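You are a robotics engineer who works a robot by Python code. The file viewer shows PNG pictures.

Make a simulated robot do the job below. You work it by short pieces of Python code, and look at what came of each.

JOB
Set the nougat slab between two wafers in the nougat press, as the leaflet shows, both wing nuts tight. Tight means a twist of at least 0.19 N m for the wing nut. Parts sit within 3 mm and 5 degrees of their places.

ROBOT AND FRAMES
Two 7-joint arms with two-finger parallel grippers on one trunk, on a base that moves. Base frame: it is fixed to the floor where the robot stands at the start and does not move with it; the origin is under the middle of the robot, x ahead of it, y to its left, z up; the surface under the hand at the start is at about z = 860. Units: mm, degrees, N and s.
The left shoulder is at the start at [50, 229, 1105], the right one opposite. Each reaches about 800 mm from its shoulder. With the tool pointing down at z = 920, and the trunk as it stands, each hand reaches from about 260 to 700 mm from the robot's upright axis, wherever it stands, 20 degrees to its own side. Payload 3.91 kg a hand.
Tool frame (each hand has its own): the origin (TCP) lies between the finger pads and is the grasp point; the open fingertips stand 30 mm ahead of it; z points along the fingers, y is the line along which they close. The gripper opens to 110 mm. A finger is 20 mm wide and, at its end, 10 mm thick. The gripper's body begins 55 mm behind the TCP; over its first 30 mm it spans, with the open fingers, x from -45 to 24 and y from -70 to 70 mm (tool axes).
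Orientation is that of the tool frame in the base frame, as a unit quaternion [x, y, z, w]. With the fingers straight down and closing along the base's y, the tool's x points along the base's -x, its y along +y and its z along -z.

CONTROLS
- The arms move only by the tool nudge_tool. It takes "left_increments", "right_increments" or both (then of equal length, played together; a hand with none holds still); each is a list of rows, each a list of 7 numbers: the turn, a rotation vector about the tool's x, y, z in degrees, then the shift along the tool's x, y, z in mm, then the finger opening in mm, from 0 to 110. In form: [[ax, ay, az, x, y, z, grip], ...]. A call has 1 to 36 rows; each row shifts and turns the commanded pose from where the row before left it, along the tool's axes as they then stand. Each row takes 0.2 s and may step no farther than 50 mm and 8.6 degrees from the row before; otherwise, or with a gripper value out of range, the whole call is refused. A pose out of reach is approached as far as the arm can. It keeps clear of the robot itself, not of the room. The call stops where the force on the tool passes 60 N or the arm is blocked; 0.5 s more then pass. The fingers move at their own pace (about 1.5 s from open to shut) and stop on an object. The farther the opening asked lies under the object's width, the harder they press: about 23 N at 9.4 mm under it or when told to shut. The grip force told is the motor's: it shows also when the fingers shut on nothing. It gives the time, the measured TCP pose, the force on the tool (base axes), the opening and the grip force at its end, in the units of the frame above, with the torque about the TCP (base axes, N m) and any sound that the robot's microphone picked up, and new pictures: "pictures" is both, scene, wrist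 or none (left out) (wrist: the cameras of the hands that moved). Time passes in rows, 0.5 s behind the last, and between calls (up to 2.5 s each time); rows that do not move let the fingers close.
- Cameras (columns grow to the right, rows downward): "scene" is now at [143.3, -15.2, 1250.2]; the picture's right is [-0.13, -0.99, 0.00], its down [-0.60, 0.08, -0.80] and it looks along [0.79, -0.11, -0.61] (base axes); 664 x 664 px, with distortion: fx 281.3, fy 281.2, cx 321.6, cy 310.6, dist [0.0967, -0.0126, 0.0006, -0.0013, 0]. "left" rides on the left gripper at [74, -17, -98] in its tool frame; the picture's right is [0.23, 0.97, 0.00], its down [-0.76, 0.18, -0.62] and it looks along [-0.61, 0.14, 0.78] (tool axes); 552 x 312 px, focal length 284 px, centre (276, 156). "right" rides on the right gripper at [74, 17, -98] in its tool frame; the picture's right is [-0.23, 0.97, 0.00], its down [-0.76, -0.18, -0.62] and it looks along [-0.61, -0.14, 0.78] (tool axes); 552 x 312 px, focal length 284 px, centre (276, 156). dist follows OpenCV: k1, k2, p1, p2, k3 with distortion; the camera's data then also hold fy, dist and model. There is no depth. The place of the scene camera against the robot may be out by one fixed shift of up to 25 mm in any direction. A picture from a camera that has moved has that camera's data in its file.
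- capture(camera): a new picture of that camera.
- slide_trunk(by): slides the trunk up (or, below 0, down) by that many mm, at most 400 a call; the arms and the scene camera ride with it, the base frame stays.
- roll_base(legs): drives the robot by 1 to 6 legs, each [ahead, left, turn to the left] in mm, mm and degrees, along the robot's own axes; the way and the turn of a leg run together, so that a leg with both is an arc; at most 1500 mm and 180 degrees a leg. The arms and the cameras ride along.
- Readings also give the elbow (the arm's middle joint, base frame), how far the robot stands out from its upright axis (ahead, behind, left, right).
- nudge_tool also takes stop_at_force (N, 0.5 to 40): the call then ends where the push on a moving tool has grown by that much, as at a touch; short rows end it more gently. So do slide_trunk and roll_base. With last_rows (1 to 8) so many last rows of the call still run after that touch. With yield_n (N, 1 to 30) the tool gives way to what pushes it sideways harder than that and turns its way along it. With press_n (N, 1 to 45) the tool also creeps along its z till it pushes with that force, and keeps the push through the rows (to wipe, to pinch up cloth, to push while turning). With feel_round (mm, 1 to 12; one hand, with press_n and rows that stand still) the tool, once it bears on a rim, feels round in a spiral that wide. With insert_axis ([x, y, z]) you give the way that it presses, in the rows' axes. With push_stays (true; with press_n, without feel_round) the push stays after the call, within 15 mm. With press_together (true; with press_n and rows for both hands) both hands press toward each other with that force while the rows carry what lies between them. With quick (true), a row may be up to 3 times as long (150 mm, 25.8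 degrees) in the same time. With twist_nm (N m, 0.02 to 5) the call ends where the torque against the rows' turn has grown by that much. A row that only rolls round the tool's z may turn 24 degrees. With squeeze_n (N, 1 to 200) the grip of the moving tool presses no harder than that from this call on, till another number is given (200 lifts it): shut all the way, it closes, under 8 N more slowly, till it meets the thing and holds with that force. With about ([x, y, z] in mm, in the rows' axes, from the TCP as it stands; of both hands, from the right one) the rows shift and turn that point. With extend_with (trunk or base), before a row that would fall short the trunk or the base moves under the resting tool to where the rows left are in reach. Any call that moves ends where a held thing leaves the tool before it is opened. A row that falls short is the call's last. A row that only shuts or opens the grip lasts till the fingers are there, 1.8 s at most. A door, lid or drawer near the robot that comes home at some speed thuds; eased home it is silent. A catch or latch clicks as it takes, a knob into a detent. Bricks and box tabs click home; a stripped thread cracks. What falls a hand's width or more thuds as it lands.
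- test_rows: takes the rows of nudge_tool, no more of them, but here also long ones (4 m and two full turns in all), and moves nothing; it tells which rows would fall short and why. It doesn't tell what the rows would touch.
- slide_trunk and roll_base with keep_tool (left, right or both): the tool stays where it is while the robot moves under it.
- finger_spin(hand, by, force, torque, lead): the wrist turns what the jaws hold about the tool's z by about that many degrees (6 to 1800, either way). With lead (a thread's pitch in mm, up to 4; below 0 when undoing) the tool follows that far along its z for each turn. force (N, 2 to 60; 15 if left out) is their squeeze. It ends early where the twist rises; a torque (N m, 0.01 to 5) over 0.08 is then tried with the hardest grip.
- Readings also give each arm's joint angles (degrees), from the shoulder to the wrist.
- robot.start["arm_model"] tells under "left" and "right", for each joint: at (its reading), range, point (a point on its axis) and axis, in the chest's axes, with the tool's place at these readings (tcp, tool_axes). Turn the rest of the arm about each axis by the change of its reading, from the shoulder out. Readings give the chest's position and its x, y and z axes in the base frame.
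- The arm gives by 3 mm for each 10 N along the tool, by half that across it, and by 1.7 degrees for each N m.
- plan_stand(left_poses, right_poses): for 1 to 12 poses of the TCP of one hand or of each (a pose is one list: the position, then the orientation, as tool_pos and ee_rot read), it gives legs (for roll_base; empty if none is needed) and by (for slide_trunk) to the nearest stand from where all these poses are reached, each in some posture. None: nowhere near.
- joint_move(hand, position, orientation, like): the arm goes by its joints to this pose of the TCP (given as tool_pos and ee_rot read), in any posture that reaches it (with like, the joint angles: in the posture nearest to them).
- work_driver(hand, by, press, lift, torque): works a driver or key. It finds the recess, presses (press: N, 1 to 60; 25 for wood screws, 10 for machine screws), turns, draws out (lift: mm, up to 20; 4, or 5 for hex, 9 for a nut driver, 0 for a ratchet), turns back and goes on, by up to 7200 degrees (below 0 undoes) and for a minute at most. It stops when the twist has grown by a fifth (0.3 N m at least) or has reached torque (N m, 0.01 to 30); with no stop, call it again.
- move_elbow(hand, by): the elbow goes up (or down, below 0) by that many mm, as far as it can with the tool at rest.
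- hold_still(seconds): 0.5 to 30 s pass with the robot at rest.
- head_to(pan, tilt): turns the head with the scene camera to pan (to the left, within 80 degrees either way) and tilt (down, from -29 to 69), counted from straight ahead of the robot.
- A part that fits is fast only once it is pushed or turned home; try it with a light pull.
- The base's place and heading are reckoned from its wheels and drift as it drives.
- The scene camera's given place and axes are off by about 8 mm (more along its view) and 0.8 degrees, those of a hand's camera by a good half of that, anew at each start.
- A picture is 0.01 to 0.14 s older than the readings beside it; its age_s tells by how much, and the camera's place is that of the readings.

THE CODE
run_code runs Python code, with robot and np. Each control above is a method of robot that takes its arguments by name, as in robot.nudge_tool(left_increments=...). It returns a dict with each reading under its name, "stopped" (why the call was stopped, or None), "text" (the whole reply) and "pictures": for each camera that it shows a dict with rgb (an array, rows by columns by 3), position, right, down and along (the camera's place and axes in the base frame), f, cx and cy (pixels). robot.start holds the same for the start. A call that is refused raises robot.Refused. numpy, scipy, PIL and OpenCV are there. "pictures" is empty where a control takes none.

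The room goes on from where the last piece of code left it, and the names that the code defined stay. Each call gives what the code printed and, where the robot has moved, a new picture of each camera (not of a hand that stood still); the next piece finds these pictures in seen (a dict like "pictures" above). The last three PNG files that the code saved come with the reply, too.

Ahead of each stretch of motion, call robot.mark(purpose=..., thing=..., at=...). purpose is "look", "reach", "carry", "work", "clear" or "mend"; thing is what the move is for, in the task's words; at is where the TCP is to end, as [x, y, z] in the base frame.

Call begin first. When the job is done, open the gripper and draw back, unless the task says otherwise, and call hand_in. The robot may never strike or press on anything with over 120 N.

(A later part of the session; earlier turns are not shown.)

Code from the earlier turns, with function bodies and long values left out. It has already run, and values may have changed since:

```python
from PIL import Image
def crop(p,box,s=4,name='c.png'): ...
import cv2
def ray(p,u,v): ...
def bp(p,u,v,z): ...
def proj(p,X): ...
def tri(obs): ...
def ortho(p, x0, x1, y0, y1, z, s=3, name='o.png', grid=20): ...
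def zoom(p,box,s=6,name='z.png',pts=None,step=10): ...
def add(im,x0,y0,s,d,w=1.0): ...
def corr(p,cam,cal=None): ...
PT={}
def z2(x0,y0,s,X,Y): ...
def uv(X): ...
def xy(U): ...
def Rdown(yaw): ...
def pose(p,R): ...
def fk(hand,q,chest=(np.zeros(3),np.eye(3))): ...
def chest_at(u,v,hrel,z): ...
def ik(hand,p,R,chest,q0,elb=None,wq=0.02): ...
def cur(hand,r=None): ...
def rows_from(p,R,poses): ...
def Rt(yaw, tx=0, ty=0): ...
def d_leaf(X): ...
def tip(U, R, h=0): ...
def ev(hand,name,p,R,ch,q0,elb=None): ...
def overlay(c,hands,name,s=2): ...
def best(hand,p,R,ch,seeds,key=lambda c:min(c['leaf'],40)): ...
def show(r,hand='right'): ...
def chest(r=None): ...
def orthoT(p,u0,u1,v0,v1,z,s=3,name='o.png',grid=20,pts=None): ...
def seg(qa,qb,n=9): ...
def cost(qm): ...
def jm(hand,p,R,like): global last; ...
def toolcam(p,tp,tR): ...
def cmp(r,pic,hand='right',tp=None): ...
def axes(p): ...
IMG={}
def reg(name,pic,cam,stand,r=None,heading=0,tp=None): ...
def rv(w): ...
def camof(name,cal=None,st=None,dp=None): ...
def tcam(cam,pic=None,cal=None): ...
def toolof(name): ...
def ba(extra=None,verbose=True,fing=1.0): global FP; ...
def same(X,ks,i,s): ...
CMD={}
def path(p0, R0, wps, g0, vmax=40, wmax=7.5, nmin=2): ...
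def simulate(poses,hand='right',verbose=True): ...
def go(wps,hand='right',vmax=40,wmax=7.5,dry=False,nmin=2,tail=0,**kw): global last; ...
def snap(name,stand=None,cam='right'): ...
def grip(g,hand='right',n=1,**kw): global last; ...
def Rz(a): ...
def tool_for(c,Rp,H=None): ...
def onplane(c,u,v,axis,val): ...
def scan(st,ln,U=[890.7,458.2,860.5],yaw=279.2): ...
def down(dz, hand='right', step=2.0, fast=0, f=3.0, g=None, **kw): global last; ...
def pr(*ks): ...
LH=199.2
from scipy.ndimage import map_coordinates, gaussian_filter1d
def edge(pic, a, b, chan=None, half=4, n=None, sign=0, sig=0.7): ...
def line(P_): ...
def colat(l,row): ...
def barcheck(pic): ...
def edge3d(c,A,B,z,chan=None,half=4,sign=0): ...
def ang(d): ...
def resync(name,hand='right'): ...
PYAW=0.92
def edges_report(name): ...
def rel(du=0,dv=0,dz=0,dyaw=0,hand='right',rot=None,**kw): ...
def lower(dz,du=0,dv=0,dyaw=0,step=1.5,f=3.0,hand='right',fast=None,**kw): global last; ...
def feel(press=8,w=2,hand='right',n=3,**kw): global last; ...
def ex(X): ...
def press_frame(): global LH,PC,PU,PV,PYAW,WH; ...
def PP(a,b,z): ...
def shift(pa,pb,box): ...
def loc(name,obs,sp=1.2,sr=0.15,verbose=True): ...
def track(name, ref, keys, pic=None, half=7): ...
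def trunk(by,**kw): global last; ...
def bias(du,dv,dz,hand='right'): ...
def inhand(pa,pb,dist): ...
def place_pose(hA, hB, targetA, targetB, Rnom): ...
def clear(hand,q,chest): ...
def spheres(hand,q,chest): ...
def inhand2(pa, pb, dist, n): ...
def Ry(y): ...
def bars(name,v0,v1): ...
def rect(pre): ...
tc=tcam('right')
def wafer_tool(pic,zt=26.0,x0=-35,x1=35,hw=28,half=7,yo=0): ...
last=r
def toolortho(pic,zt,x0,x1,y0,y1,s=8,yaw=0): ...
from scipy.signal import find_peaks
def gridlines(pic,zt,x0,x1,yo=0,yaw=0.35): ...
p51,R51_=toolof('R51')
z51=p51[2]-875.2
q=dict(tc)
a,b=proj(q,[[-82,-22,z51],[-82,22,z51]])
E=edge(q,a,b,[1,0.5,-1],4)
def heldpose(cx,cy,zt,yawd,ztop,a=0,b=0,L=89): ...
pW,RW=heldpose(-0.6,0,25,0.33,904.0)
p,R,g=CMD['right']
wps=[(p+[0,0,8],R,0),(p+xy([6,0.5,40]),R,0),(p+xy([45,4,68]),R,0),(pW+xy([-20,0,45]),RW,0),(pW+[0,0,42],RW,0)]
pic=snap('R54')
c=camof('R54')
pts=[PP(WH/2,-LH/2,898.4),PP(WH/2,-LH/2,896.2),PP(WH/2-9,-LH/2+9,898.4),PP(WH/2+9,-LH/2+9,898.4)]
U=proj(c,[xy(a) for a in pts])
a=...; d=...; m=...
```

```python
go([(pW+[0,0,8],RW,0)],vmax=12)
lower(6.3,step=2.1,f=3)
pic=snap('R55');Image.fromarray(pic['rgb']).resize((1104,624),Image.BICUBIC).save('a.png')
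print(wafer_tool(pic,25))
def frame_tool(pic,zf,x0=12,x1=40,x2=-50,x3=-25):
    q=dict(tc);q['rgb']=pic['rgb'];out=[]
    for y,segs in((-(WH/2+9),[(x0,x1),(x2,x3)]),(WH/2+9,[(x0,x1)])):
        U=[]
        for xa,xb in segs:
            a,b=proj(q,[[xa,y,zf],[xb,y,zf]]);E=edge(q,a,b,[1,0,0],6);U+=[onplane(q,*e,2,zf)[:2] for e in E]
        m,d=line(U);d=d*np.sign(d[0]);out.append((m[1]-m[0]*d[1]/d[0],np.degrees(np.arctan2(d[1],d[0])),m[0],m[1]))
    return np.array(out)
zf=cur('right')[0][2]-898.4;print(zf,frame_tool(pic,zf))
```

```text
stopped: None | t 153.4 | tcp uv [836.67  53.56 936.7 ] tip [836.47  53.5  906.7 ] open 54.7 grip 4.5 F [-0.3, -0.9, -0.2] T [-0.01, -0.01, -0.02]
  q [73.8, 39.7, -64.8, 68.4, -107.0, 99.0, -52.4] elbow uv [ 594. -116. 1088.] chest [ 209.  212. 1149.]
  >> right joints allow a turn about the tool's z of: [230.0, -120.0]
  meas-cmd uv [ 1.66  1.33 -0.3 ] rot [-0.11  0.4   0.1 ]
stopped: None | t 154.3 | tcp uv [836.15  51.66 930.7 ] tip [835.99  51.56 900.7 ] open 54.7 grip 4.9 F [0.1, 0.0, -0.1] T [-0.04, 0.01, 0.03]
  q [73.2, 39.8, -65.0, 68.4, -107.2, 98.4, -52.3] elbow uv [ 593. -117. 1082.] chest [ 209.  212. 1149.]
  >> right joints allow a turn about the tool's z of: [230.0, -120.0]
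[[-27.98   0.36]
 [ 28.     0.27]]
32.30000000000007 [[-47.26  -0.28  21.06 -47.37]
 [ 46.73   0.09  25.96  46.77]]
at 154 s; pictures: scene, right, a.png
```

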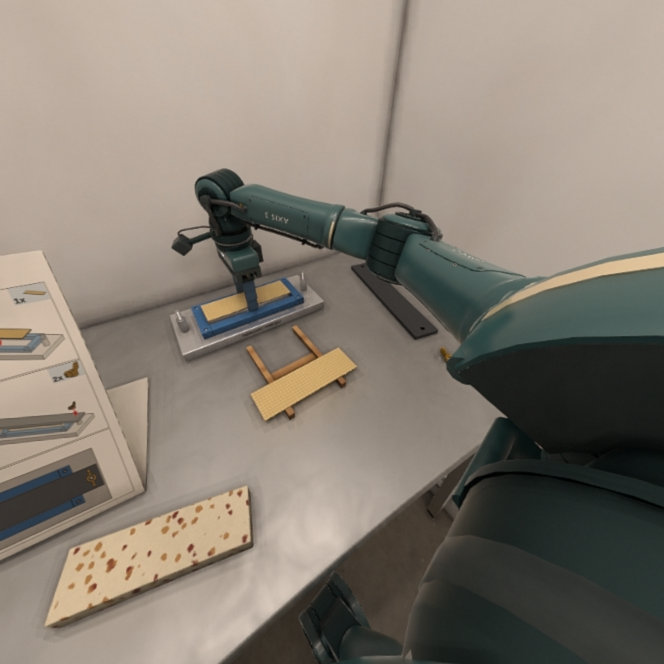

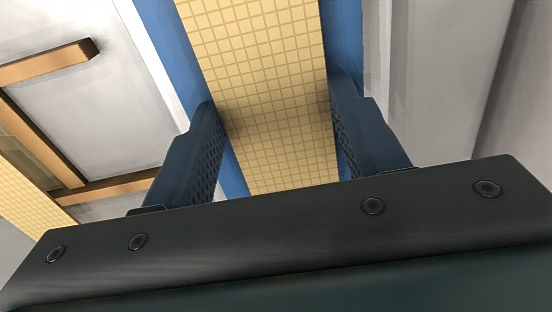

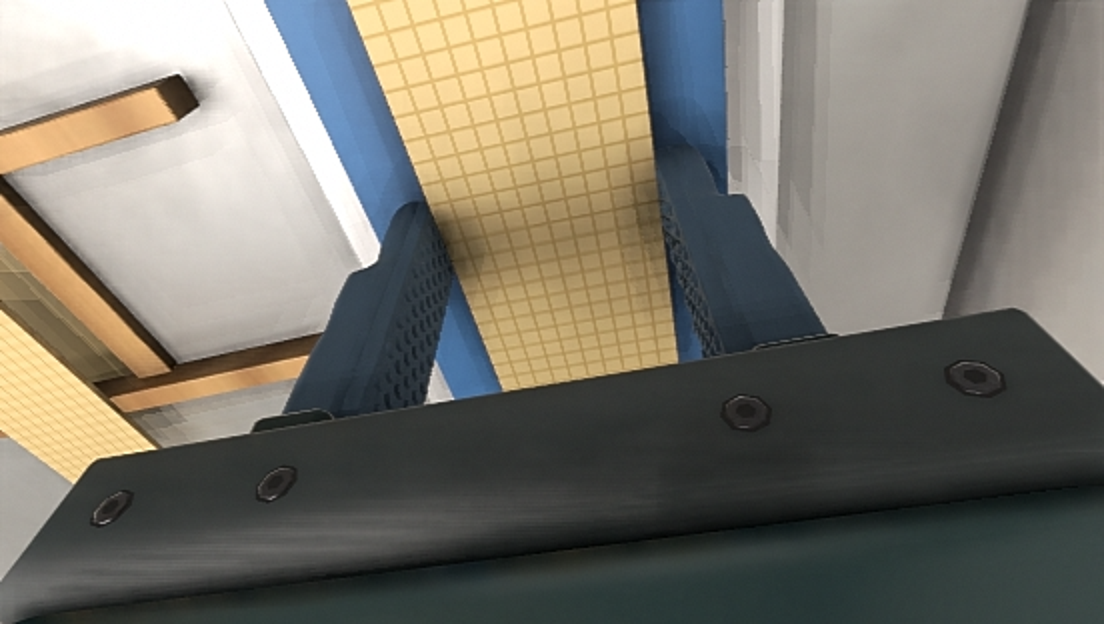

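```python
def check_frame(name,cx,cy,zt,yawd,zf=898.4):
    c=camof(name);p,R=toolof(name)
    for nm,a,v0,v1 in(('near out L',-WH/2-9,17,36),('near out R',-WH/2-9,-50,-38),('far out L',WH/2+9,14,36)):
        A,B=proj(c,[xy(PP(a,v0,zf)),xy(PP(a,v1,zf))]);E=edge(c,A,B,[1,0,0],5,n=14)
        U=np.array([uv(bp(c,*e,zf))-PC for e in E]);print(nm,'v',(U@PV).mean().round(1),'off',np.median(U@PU-a).round(2),'sd',np.std(U@PU).round(2))
    s,c_=np.sin(np.radians(yawd)),np.cos(np.radians(yawd))
    for L in(-89,0,89):
        X=uv(p+R.apply([cx+L*c_,cy+L*s,zt]));print('held point',L,((X-PC)@PU).round(2),((X-PC)@PV).round(2),X[2].round(1))
check_frame('R55',-0.6,0,25,0.33)
pl=robot.capture(camera='left')['pictures']['left'];zoom(pl,(0,0,140,110),8,'a.png')
ps=robot.capture(camera='scene')['pictures']['scene'];zoom(ps,(165,255,330,365),8,'b.png');0
```

```text
near out L v 26.8 off 0.28 sd 0.03
near out R v -43.9 off 0.42 sd 1.98
far out L v 25.3 off 0.37 sd 0.1
held point -89 1.28 -88.68 906.0
held point 0 0.97 0.32 905.7
held point 89 0.66 89.32 905.4
at 154 s; pictures: a.png, b.png
```

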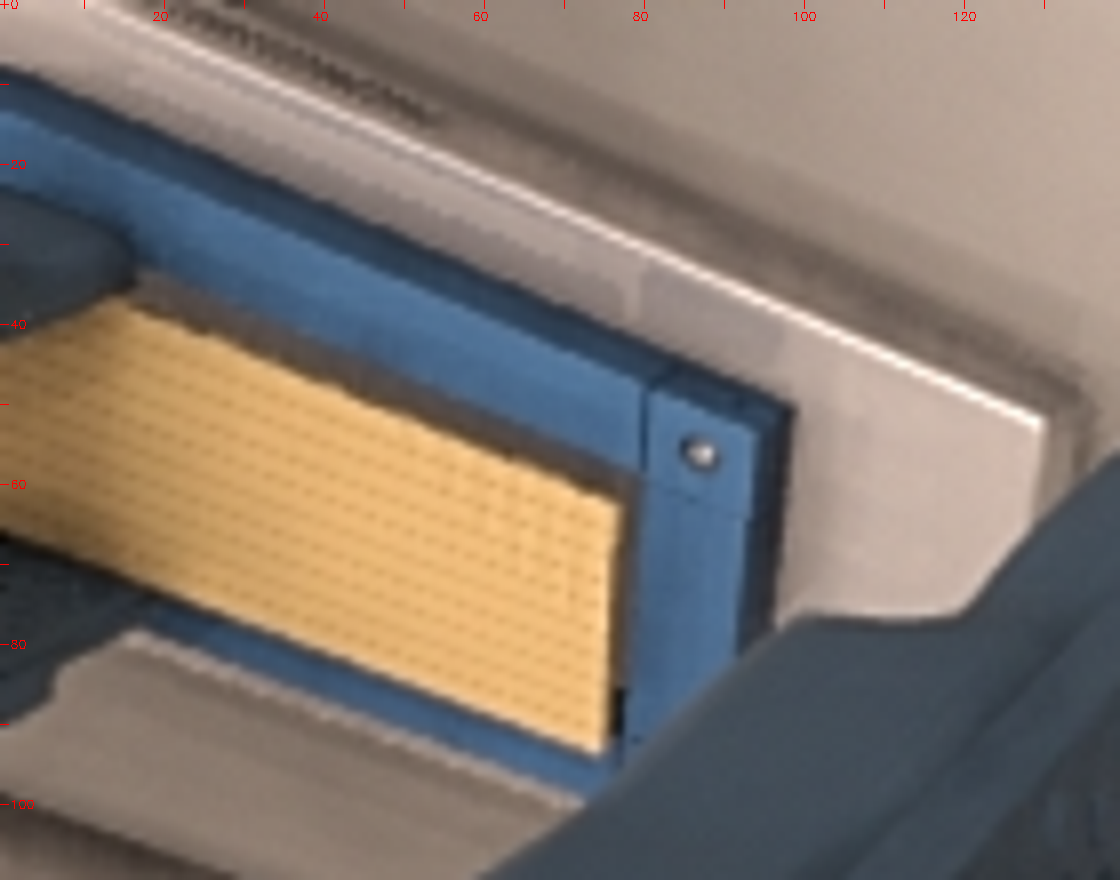

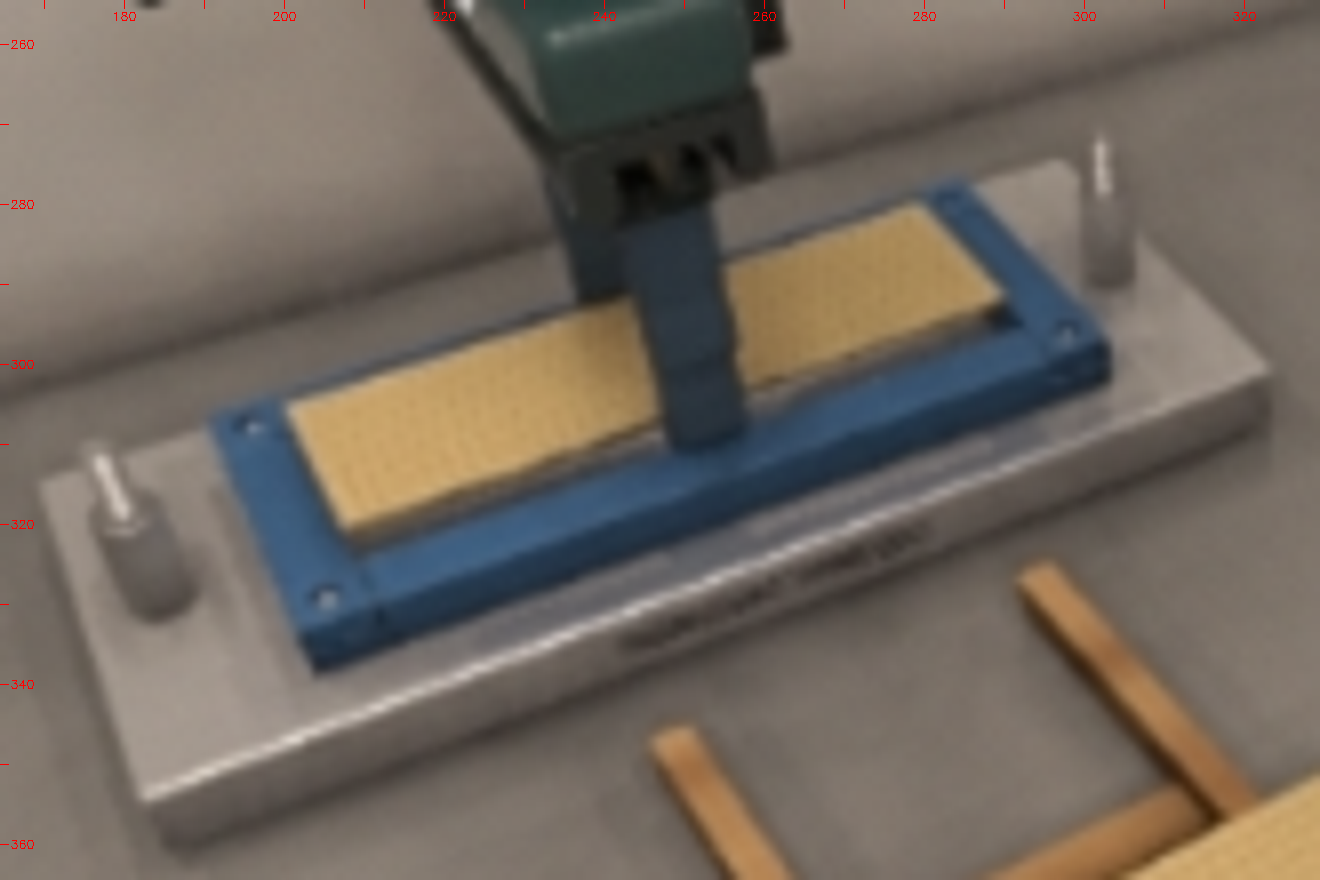

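```python
print(uv(toolof('R55')[0]),uv(cur('right')[0]),uv(CMD['right'][0]))
def leftcheck(zw,hw=28,L=89,chanw=[1,0.5,-0.5]):
    pics=[robot.capture(camera='left')['pictures']['left'] for _ in range(4)]
    pl=dict(pics[0]);pl['rgb']=np.mean([q['rgb'] for q in pics],0).astype(np.uint8)
    return pl
pl=leftcheck(905.4)
def leftfit(pl,pin_px):
    # shift the camera sideways so that the near-left pin hole matches
    q=dict(pl);X=bp(q,*pin_px,898.4);q['position']=np.array(q['position'])+xy(PP(-WH/2,LH/2,898.4))-X;print('shift',uv(xy(PP(-WH/2,LH/2,898.4))-X));return q
q=leftfit(pl,(87.0,56.0))
def eoff(q,A,B,z,chan,half=1.5,sign=0):
    a,b=proj(q,[xy(PP(*A,z)),xy(PP(*B,z))]);E=edge(q,a,b,chan,half,n=12,sign=sign,sig=0.5);U=np.array([uv(bp(q,*e,z))-PC for e in E]);return np.median(U@PU).round(2),np.median(U@PV).round(2),np.std(U@PU).round(2),np.std(U@PV).round(2)
print('bar inner',eoff(q,(-24,90.25),(5,90.25),898.4,[-1,0,1]))
print('wafer end',eoff(q,(-22,89),(22,89),905.4,[1,1,0]))
print('near bar inner',eoff(q,(-29.15,40),(-29.15,80),898.4,[-1,0,1]))
print('wafer near',eoff(q,(-27,40),(-27,80),905.4,[1,1,0]))
print('wafer far',eoff(q,(29,40),(29,80),905.4,[1,1,0]))
print('far outer',eoff(q,(47,40),(47,80),898.4,[1,0.5,0]))
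zoom(pl,(40,30,110,110),12,'a.png',pts=proj(q,[xy(PP(a,b,z)) for a,b,z in[(-28,89,905.4),(28,89,905.4),(-29.15,90.25,898.4),(-47.1,108.25,898.4),(-47.1,90.25,898.4)]]));0
```

```text
[836.1   52.63 930.73] [836.15  51.66 930.7 ] [835.02  52.22 930.7 ]
shift [10.34 -0.48  0.  ]
bar inner (np.float64(-9.05), np.float64(88.33), np.float64(9.24), np.float64(0.53))
wafer end (np.float64(-0.95), np.float64(89.88), np.float64(13.68), np.float64(0.42))
near bar inner (np.float64(-28.69), np.float64(59.55), np.float64(0.1), np.float64(12.54))
wafer near (np.float64(-25.02), np.float64(59.18), np.float64(0.24), np.float64(12.62))
wafer far (np.float64(30.71), np.float64(59.29), np.float64(0.1), np.float64(12.59))
far outer (np.float64(47.56), np.float64(59.58), np.float64(0.17), np.float64(12.54))
at 154 s; pictures: a.png
```

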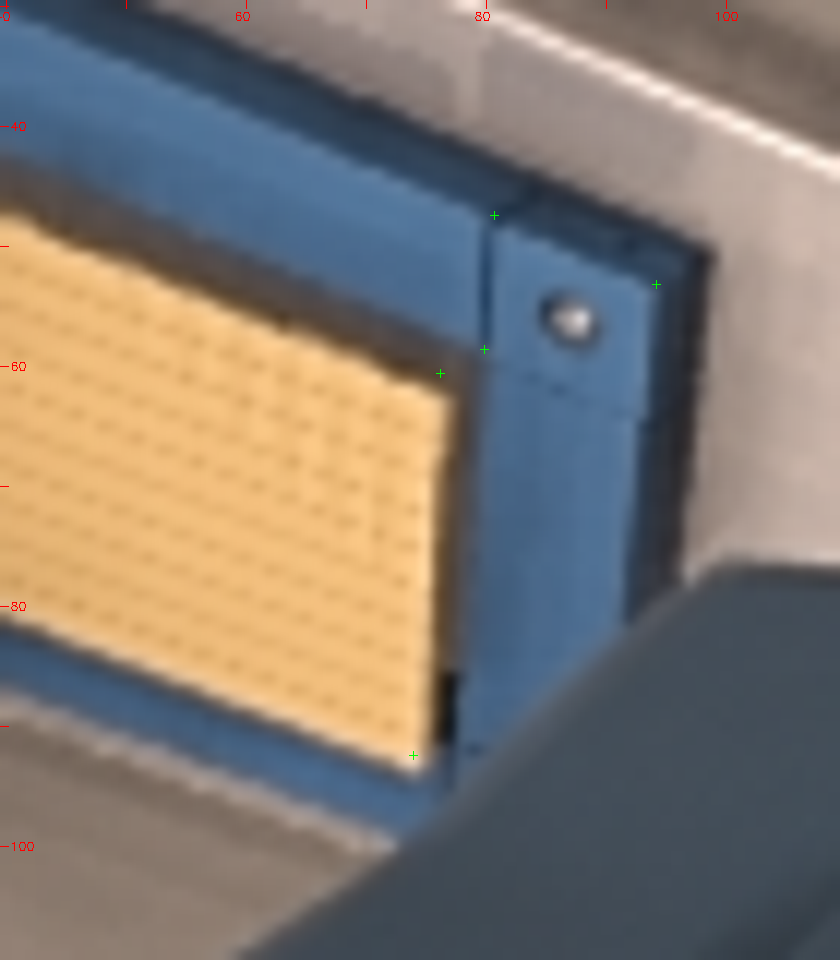

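```python
ps=snap('S55',cam='scene');c=camof('S55');print(uv(c['position']))
zf=898.4
for nm,A,B,z,ch in[('L outer',(-40,108.25),(40,108.25),zf,[1,0.5,0]),('R outer',(-40,-108.25),(40,-108.25),zf,[1,0.5,0]),('far outer',(47.1,25),(47.1,100),zf,[1,0.5,0]),('near outer bottom',(-47.1,-90),(-47.1,90),882.5,[1,0.5,0]),('near outer top',(-47.1,-90),(-47.1,90),zf,[0,0.5,1]),
   ('wafer L',(-22,89),(22,89),906,[1,0.5,0]),('wafer R',(-22,-89),(22,-89),906,[1,0.5,0]),('wafer near L',(-28,20),(-28,80),906,[1,0.5,0]),('wafer near R',(-28,-80),(-28,-30),906,[1,0.5,0]),('wafer far L',(28,30),(28,80),906,[1,0.5,0]),('wafer far R',(28,-80),(28,-20),906,[1,0.5,0])]:
    print(nm,[float(x) for x in eoff(c,A,B,z,ch,half=1.5)])
pts=[xy(PP(a*WH/2,b*LH/2,zf)) for a in(-1,1) for b in(-1,1)]+[xy(PP(a*28,b*89,906)) for a in(-1,1) for b in(-1,1)]+[xy(PP(a*47.1,b*108.25,zf)) for a in(-1,1) for b in(-1,1)]
zoom(ps,(185,270,310,345),11,'a.png',pts=proj(c,pts));0
```

```text
[ 339.63  159.8  1274.35]
L outer [-1.69, 107.93, 25.11, 0.19]
R outer [-1.69, -108.12, 25.08, 0.21]
far outer [41.59, 64.18, 1.25, 23.33]
near outer bottom [-47.8, 6.4, 0.43, 56.36]
near outer top [-49.13, 6.84, 0.38, 56.34]
wafer L [-0.77, 90.1, 13.78, 0.09]
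wafer R [-0.7, -88.48, 13.71, 0.2]
wafer near L [-26.36, 50.64, 0.52, 18.91]
wafer near R [-25.58, -55.12, 0.31, 15.72]
wafer far L [29.11, 55.38, 0.19, 15.72]
wafer far R [29.37, -49.61, 1.98, 19.07]
at 154 s; pictures: a.png
```

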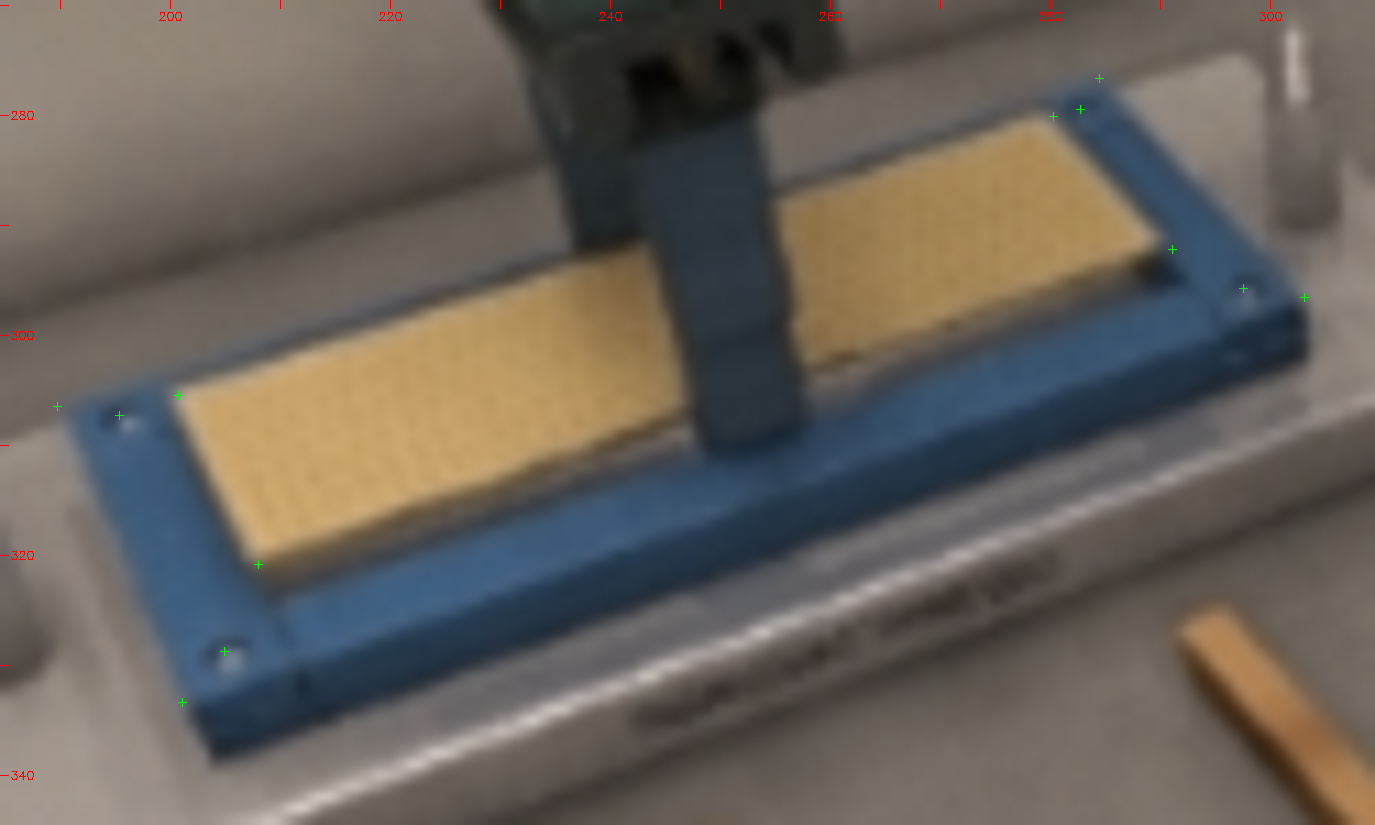

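```python
lower(2.0,du=-0.6,dv=-1.5,step=0.9,f=3)
def scenecheck(name,zw,zf=897.3,L=89,hw=28):
    ps=snap(name,cam='scene');c=camof(name);o={}
    for nm,A,B,z,ch in[('fL',(-40,108.25),(40,108.25),zf,[1,0.5,0]),('fR',(-40,-108.25),(40,-108.25),zf,[1,0.5,0]),('fN',(-47.1,-90),(-47.1,90),zf,[0,0.5,1]),
       ('wL',(-22,L),(22,L),zw,[1,0.5,0]),('wR',(-22,-L),(22,-L),zw,[1,0.5,0]),('wNL',(-hw,20),(-hw,80),zw,[1,0.5,0]),('wNR',(-hw,-80),(-hw,-30),zw,[1,0.5,0]),('wFL',(hw,30),(hw,80),zw,[1,0.5,0]),('wFR',(hw,-80),(hw,-20),zw,[1,0.5,0])]:
        e=eoff(c,A,B,z,ch,half=1.5);o[nm]=float(e[1] if A[1]==B[1] else e[0])
    print(o);print('frame v',round((o['fL']+o['fR'])/2,2),'part v',round((o['wL']+o['wR'])/2,2),'len',round(o['wL']-o['wR'],1),'u L',round((o['wNL']+o['wFL'])/2,2),'u R',round((o['wNR']+o['wFR'])/2,2));return ps
pic=snap('R56');check_frame('R56',-0.25,0,24,0.33,zf=897.3)
ps=scenecheck('S56',toolof('R56')[0][2]-24);zoom(ps,(185,270,310,345),9,'a.png');0
```

```text
stopped: None | t 155.1 | tcp uv [835.13  52.42 930.1 ] tip [834.92  52.36 900.1 ] open 54.7 grip 4.3 F [-0.4, -0.2, -0.2] T [0.02, 0.01, 0.02]
  q [73.0, 40.1, -65.0, 68.9, -107.1, 98.3, -52.1] elbow uv [ 593. -120. 1085.] chest [ 209.  212. 1149.]
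  >> right joints allow a turn about the tool's z of: [230.0, -120.0]
near out L v 26.6 off -0.53 sd 0.04
near out R v -44.1 off -0.78 sd 1.66
far out L v 25.2 off 0.61 sd 0.1
held point -89 -0.06 -87.87 906.3
held point 0 -0.38 1.13 906.0
held point 89 -0.7 90.13 905.8
{'fL': 108.09, 'fR': -108.78, 'fN': -47.84, 'wL': 89.93, 'wR': -87.96, 'wNL': -29.61, 'wNR': -28.85, 'wFL': 26.57, 'wFR': 26.65}
frame v -0.34 part v 0.99 len 177.9 u L -1.52 u R -1.1
at 155 s; pictures: scene, a.png
```

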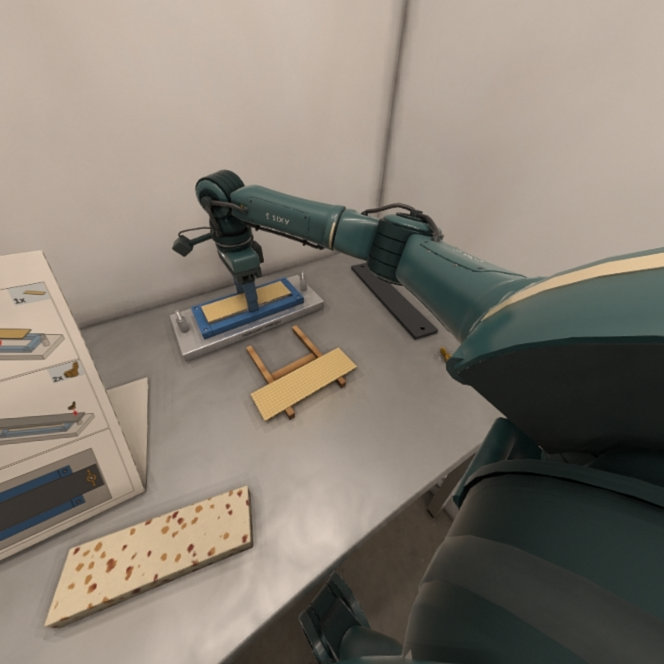

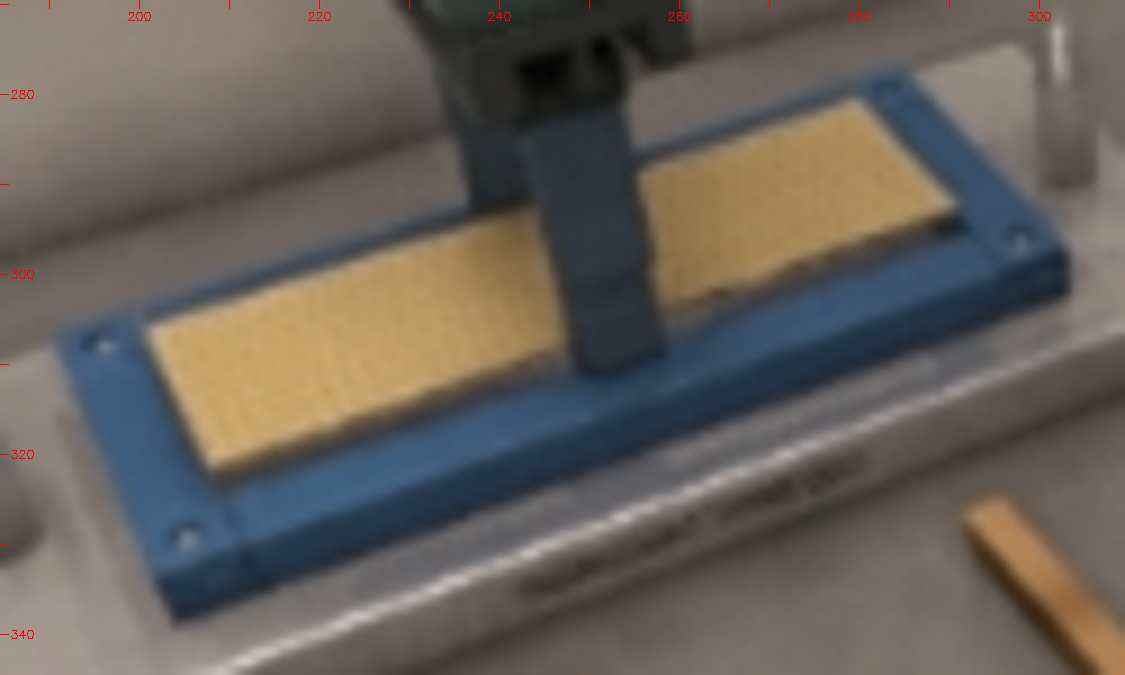

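```python
lower(0.9,du=0.2,dv=-1.2,step=0.6,f=3)
pic=snap('R57');check_frame('R57',-0.25,0,24,0.33,zf=897.3)
ps=scenecheck('S57',toolof('R57')[0][2]-24)
```

```text
stopped: None | t 155.9 | tcp uv [834.53  48.99 928.6 ] tip [834.32  48.93 898.6 ] open 54.7 grip 4.2 F [-0.1, 0.2, 0.1] T [0.0, -0.02, 0.02]
  q [72.9, 40.2, -65.0, 68.9, -107.1, 98.1, -52.3] elbow uv [ 593. -120. 1085.] chest [ 209.  212. 1149.]
  >> right joints allow a turn about the tool's z of: [230.0, -120.0]
near out L v 26.5 off -1.31 sd 0.05
near out R v -43.8 off 0.48 sd 2.24
far out L v 25.5 off -0.48 sd 0.08
held point -89 -0.41 -91.01 904.9
held point 0 -0.88 -2.01 904.8
held point 89 -1.36 86.99 904.6
{'fL': 108.09, 'fR': -108.78, 'fN': -47.8, 'wL': 88.36, 'wR': -89.78, 'wNL': -28.62, 'wNR': -27.99, 'wFL': 27.66, 'wFR': 28.01}
frame v -0.34 part v -0.71 len 178.1 u L -0.48 u R 0.01
at 156 s; pictures: scene
```

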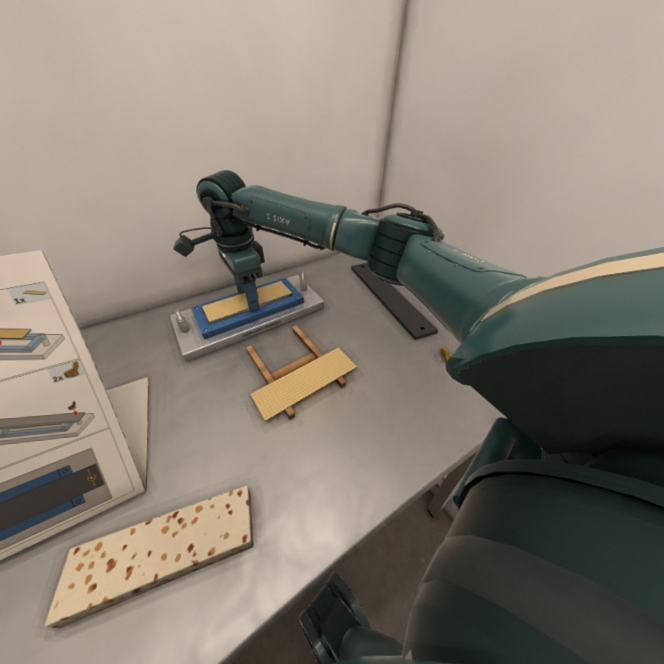

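```python
robot.mark(purpose='clear',thing='first wafer',at=CMD['right'][0].tolist())
r=grip(66,n=1);print([l for l in r['text'].split('\n') if 'sound' in l or 'heard' in l])
pic=snap('R58');Image.fromarray(pic['rgb']).resize((1104,624),Image.BICUBIC).save('a.png')
ps=snap('S58',cam='scene');zoom(ps,(185,270,310,345),9,'b.png');pl=robot.capture(camera='left')['pictures']['left'];zoom(pl,(0,0,140,110),7,'c.png');0
```

```text
stopped: None | t 156.5 | tcp uv [834.44  48.88 928.6 ] tip [834.23  48.82 898.6 ] open 65.8 grip 0.0 F [-0.5, 0.2, -0.9] T [-0.02, -0.04, -0.02]
  q [72.9, 40.2, -64.9, 68.9, -107.1, 98.1, -52.3] elbow uv [ 594. -120. 1084.] chest [ 209.  212. 1149.]
  >> right joints allow a turn about the tool's z of: [230.0, -120.0]
[]
at 157 s; pictures: scene, right, a.png, b.png, c.png
```

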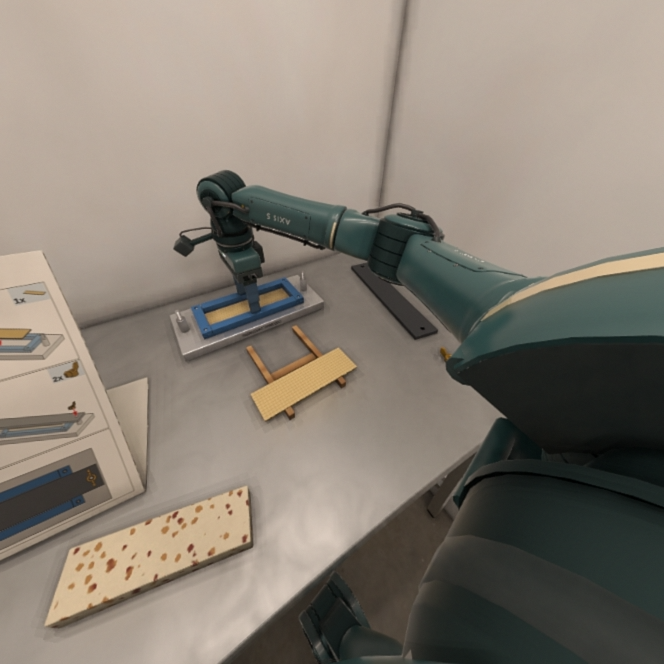

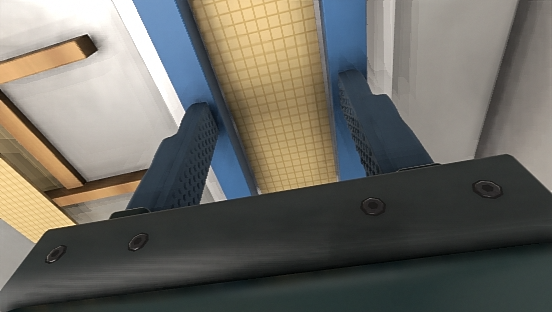

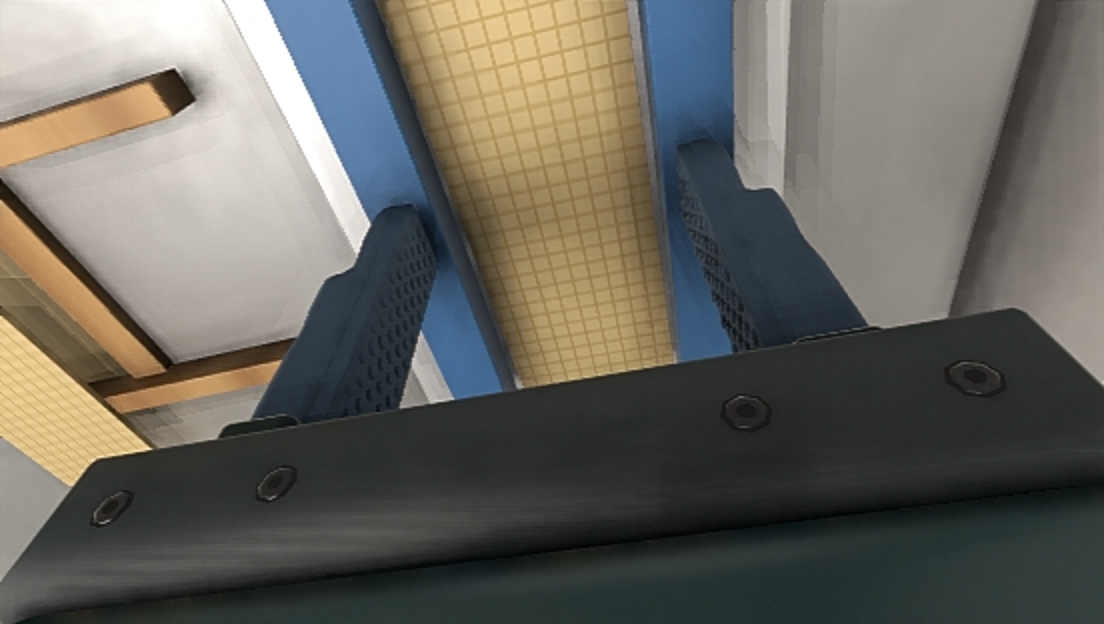

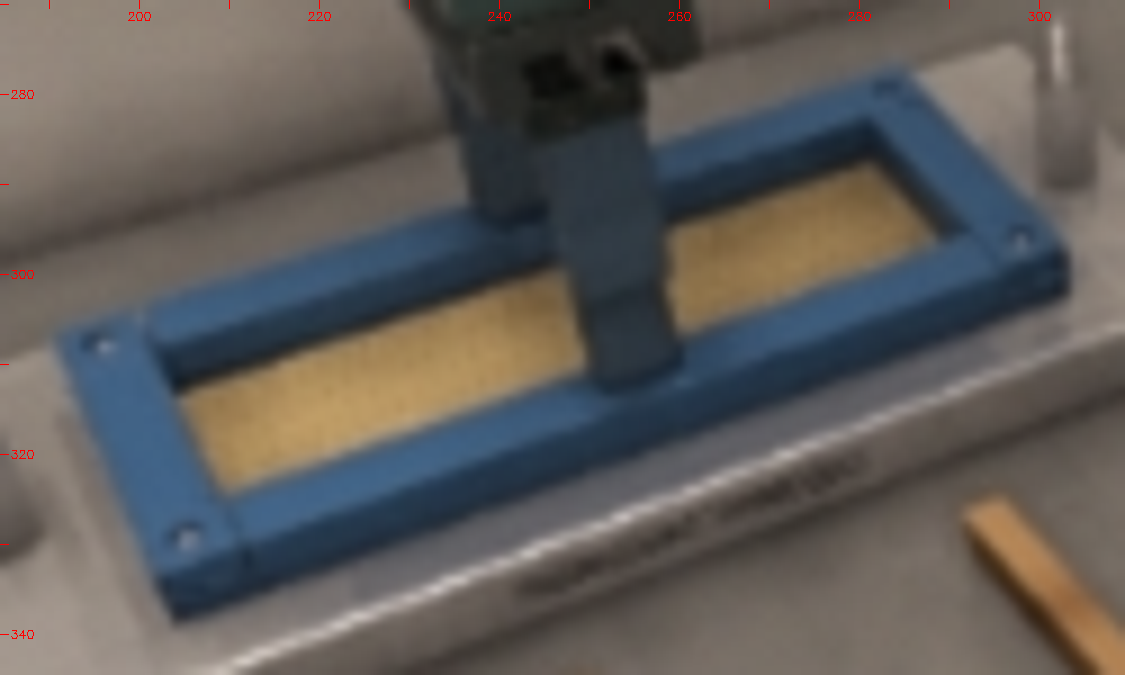

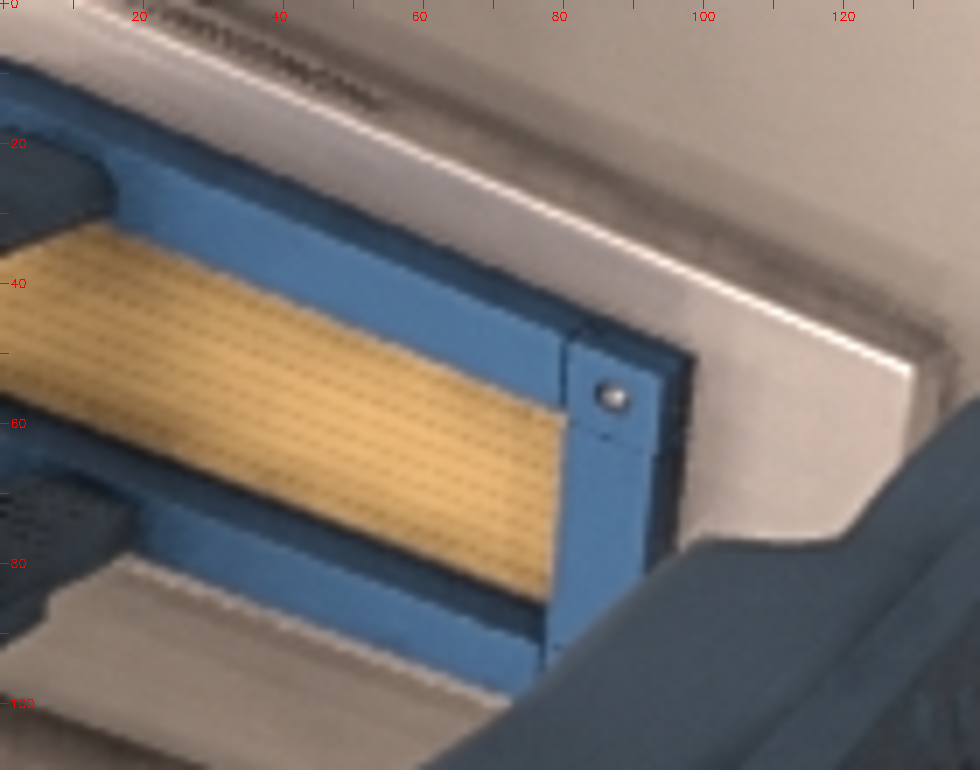

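```python
print(rect('n'),{k:uv(v).round(1) for k,v in PT.items() if k.startswith(('n','lf','leaf'))})
Rn=Rt(255.3);p,R,g=CMD['right']
wps=[(p+[0,0,25],R,70),(tip([760,55,950],R),R,74),(tip([610,110,955],Rt(264)),Rt(264),74),(tip([520,205,950],Rt(258)),Rt(258),74),(tip([503.5,263.2,935],Rn),Rn,74),(tip([503.5,263.2,874],Rn),Rn,74)]
OPEN=74
go(wps,vmax=40,dry=True)
```

```text
(array([503.46, 263.18, 880.96]), np.float64(-14.718181544354449), np.float64(176.35808389542333), np.float64(53.47500429090221)) {'lfb': array([769. , 261.5, 861.5]), 'lfc': array([578. , 280.3, 860.7]), 'nFL': array([551.9, 342.1, 881. ]), 'nFR': array([506.9, 171.4, 881. ]), 'nNL': array([499.8, 354.8, 881. ]), 'nNR': array([455.2, 184.4, 880.9]), 'nNRb': array([455.3, 185. , 859.6]), 'nut1': array([ 520.1, -217.2,  870.1]), 'nut2': array([ 531.9, -335.2,  870.2])}
sim: n 15 err 0.0 end q [  65.   20.  -79.  123. -109.  104.   37.] {'leaf': 39, 'back': 77, 'rw': 164, 'lw': 410, 'tab': 13}
every row is in reach
at 157 s; pictures: scene
```

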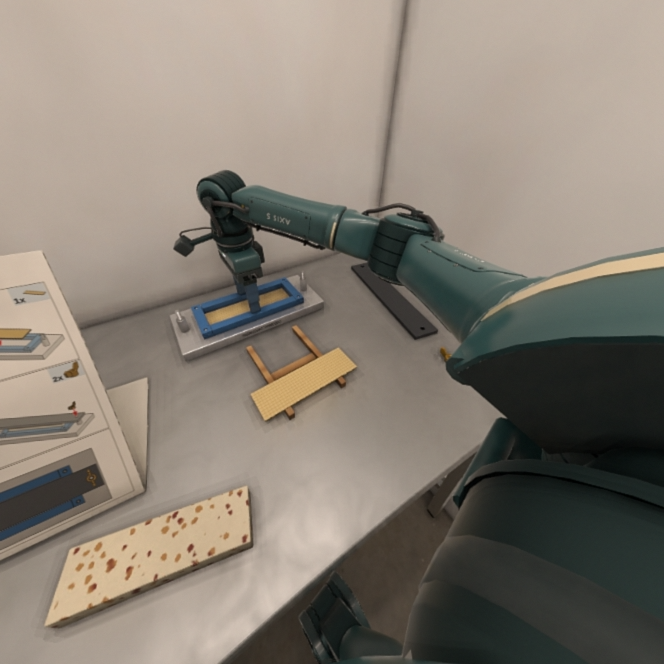

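```python
SL=spheres('left',np.array(last['left_joint angles']),chest())
def selfgap(wps):
    p0,R0,g0=CMD['right'];q=np.array(last['right_joint angles']);m=1e9
    for p,R,g in path(p0,R0,wps,g0):
        q,e=ik('right',p,R,chest(),q);S=spheres('right',q,chest());d=np.linalg.norm(S[:,None,:3]-SL[None,:,:3],axis=2)-S[:,3:4]-SL[None,:,3];m=min(m,d.min())
    return m
wps=[(p+[0,0,22],R,70),(tip([770,53,942],R),R,74),(tip([610,110,945],Rt(264)),Rt(264),74),(tip([525,205,935],Rt(258)),Rt(258),74),(tip([503.5,263.2,922],Rn),Rn,74)]
print(selfgap(wps));go(wps,dry=True)
if selfgap(wps)>15:
    robot.mark(purpose='reach',thing='nougat slab',at=tip([503.5,263.2,874],Rn).tolist())
    go(wps,vmax=40,tail=1)
    pic=snap('R59');Image.fromarray(pic['rgb']).resize((1104,624),Image.BICUBIC).save('a.png')
```

```text
72.57564407219468
sim: n 14 err 0.0 end q [  69.   18.  -73.  124. -102.  110.   40.] {'leaf': 58, 'back': 77, 'rw': 162, 'lw': 410, 'tab': 49}
every row is in reach
stopped: None | t 159.7 | tcp uv [504.23 263.22 955.2 ] tip [504.31 263.13 925.2 ] open 73.8 grip 0.1 F [-0.4, -0.6, 0.0] T [0.0, -0.01, -0.02]
  q [79.8, 19.6, -81.8, 123.5, -95.5, 99.4, 41.2] elbow uv [ 622.  -10. 1101.] chest [ 209.  212. 1149.]
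  >> right joints allow a turn about the tool's z of: [130.0, -210.0]
  meas-cmd uv [0.73 0.02 3.2 ] rot [-0.17 -0.15  0.45]
at 160 s; pictures: scene, right, a.png
```

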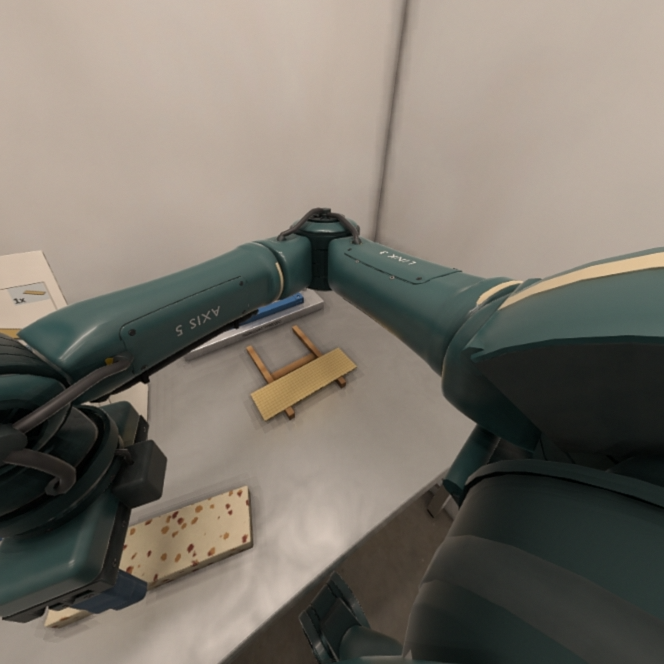

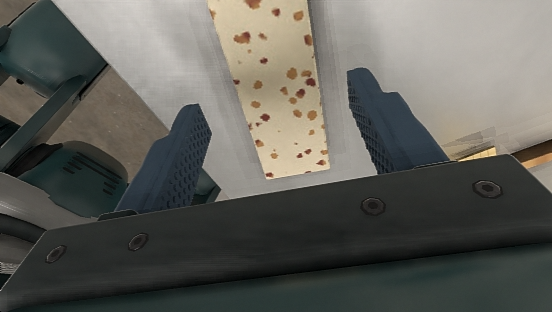

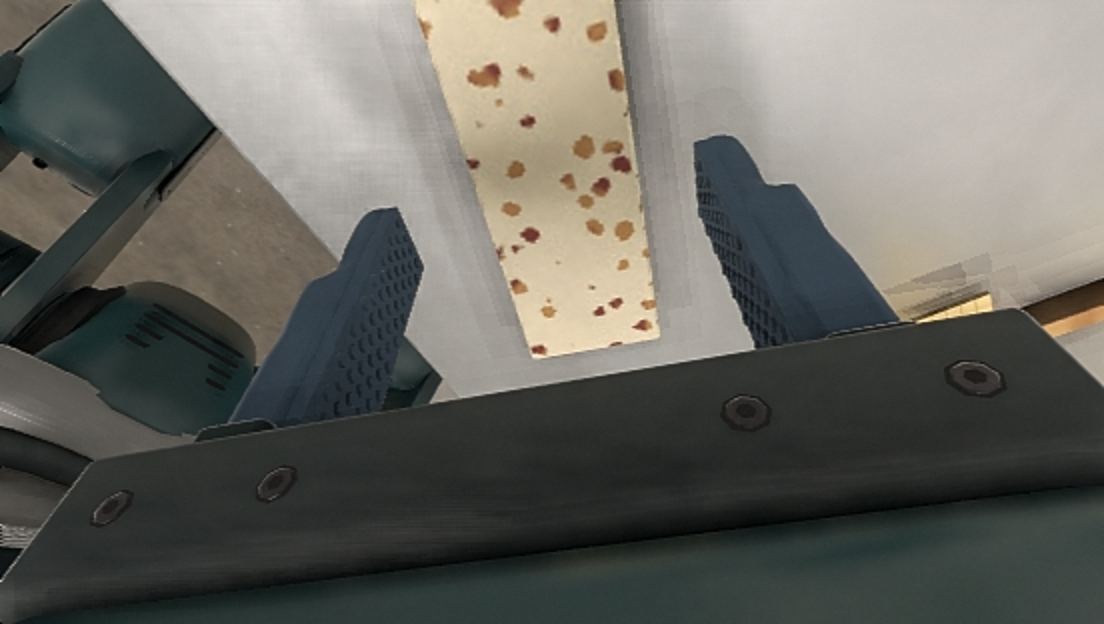

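```python
c=camof('R59');p,R=toolof('R59');print('tip',uv(p+R.apply([0,0,30])))
a={k:uv(PT['n'+k]) for k in('NL','NR','FR','FL')}
for z in(881,882):
  res={}
  for n_,A,B in[('near',a['NR']*0.95+a['NL']*0.05,a['NR']*0.35+a['NL']*0.65),('far',a['FR']*0.95+a['FL']*0.05,a['FR']*0.35+a['FL']*0.65),('right',a['NR']*0.9+a['FR']*0.1,a['NR']*0.1+a['FR']*0.9)]:
    m,d=edge3d(c,A,B,z,[1,0,-1]);res[n_]=(m,d);print(z,n_,m,ang(d))
  ax=np.array([np.sin(np.radians(14.72)),np.cos(np.radians(14.72))]);nx=np.array([ax[1],-ax[0]]);C0=np.array([503.46,263.18])
  print('near',(res['near'][0]-C0)@nx,'far',(res['far'][0]-C0)@nx,'end',(res['right'][0]-C0)@ax)
zoom(IMG['R59']['pic'],(250,140,345,190),11,'a.png',pts=proj(c,[PT['nNR'],PT['nFR']]));0
```

```text
tip [504.05 263.45 924.92]
881 near [472.69 251.55] -14.6053541444943
881 far [525.12 237.53] -14.593794784424162
881 right [482.35 175.04] 75.44544533028281
near -26.80043376928161 far 27.46388961678196 end -90.61127795194662
882 near [473.06 251.98] -14.605354144494328
882 far [525.18 238.04] -14.593794784424162
882 right [482.66 175.91] 75.44544533028284
near -26.556519050946594 far 27.398444859607263 end -89.69500509868118
at 160 s; pictures: a.png
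```

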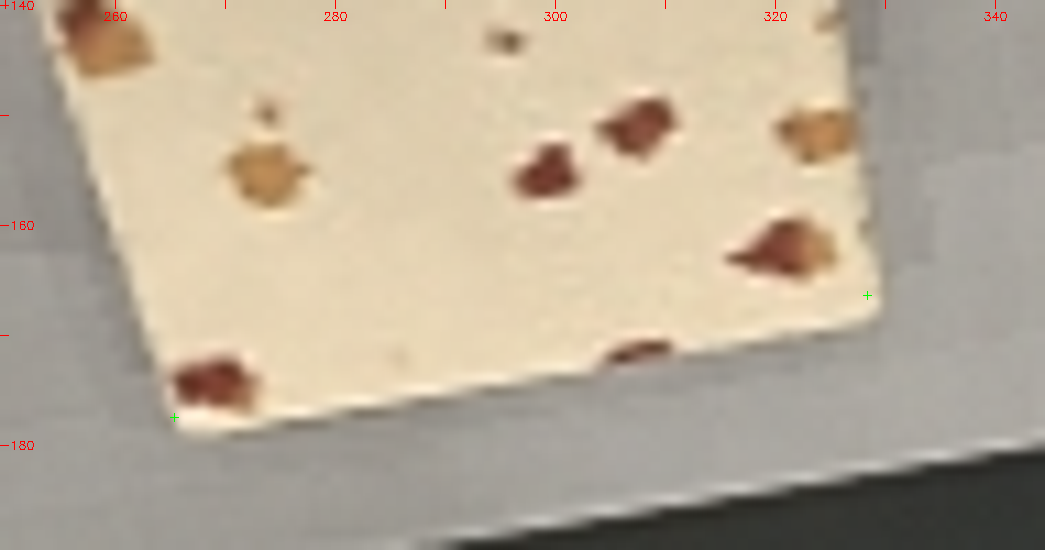

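```python
Rn=Rt(255.3)
go([(tip([503.4,261.8,882],Rn),Rn,67)],vmax=14)
lower(7.8,step=2,f=3)
pic=snap('R60');Image.fromarray(pic['rgb']).resize((1104,624),Image.BICUBIC).save('a.png')
def slab_tool(pic,zt,x0=-40,x1=35,hw=27,half=6,yo=0,chan=[1,0.3,-0.3]):
    q=dict(tc);q['rgb']=pic['rgb'];out=[]
    for s in(-1,1):
        a,b=proj(q,[[x0,yo+s*hw,zt],[x1,yo+s*hw,zt]]);E=edge(q,a,b,chan,half)
        U=np.array([onplane(q,*e,2,zt) for e in E])[:,:2];m,d=line(U);d=d*np.sign(d[0]);out.append((m[1]-m[0]*d[1]/d[0],np.degrees(np.arctan2(d[1],d[0]))))
    return np.array(out)
for zt in(21,22,23,24): 
    o=slab_tool(pic,zt);print(zt,o.round(2).tolist(),'w',o[1,0]-o[0,0])
```

```text
stopped: None | t 161.2 | tcp uv [502.92 261.2  913.9 ] tip [502.96 261.16 883.9 ] open 65.6 grip 0.1 F [-0.3, 0.1, -0.3] T [0.04, 0.03, 0.02]
  q [75.7, 20.6, -86.6, 123.4, -102.2, 96.0, 40.2] elbow uv [ 615.  -13. 1078.] chest [ 209.  212. 1149.]
  >> right joints allow a turn about the tool's z of: [130.0, -210.0]
  meas-cmd uv [-0.48 -0.6   1.9 ] rot [-0.09 -0.08  0.45]
stopped: None | t 162.3 | tcp uv [503.18 262.15 904.9 ] tip [503.22 262.11 874.9 ] open 67.0 grip 0.0 F [-0.1, -0.4, 0.2] T [0.05, 0.01, 0.05]
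  q [74.9, 20.8, -87.6, 123.1, -103.5, 95.3, 39.8] elbow uv [ 617.  -18. 1073.] chest [ 209.  212. 1149.]
  >> right joints allow a turn about the tool's z of: [140.0, -210.0]
21 [[-25.43, 0.1], [27.59, 0.68]] w 53.02446398669666
22 [[-25.75, 0.06], [27.67, 0.75]] w 53.41568575905705
23 [[-26.09, 0.06], [27.29, 1.9]] w 53.375297373284795
24 [[-26.44, 0.08], [27.14, 2.43]] w 53.58058308167517
at 162 s; pictures: scene, right, a.png
```

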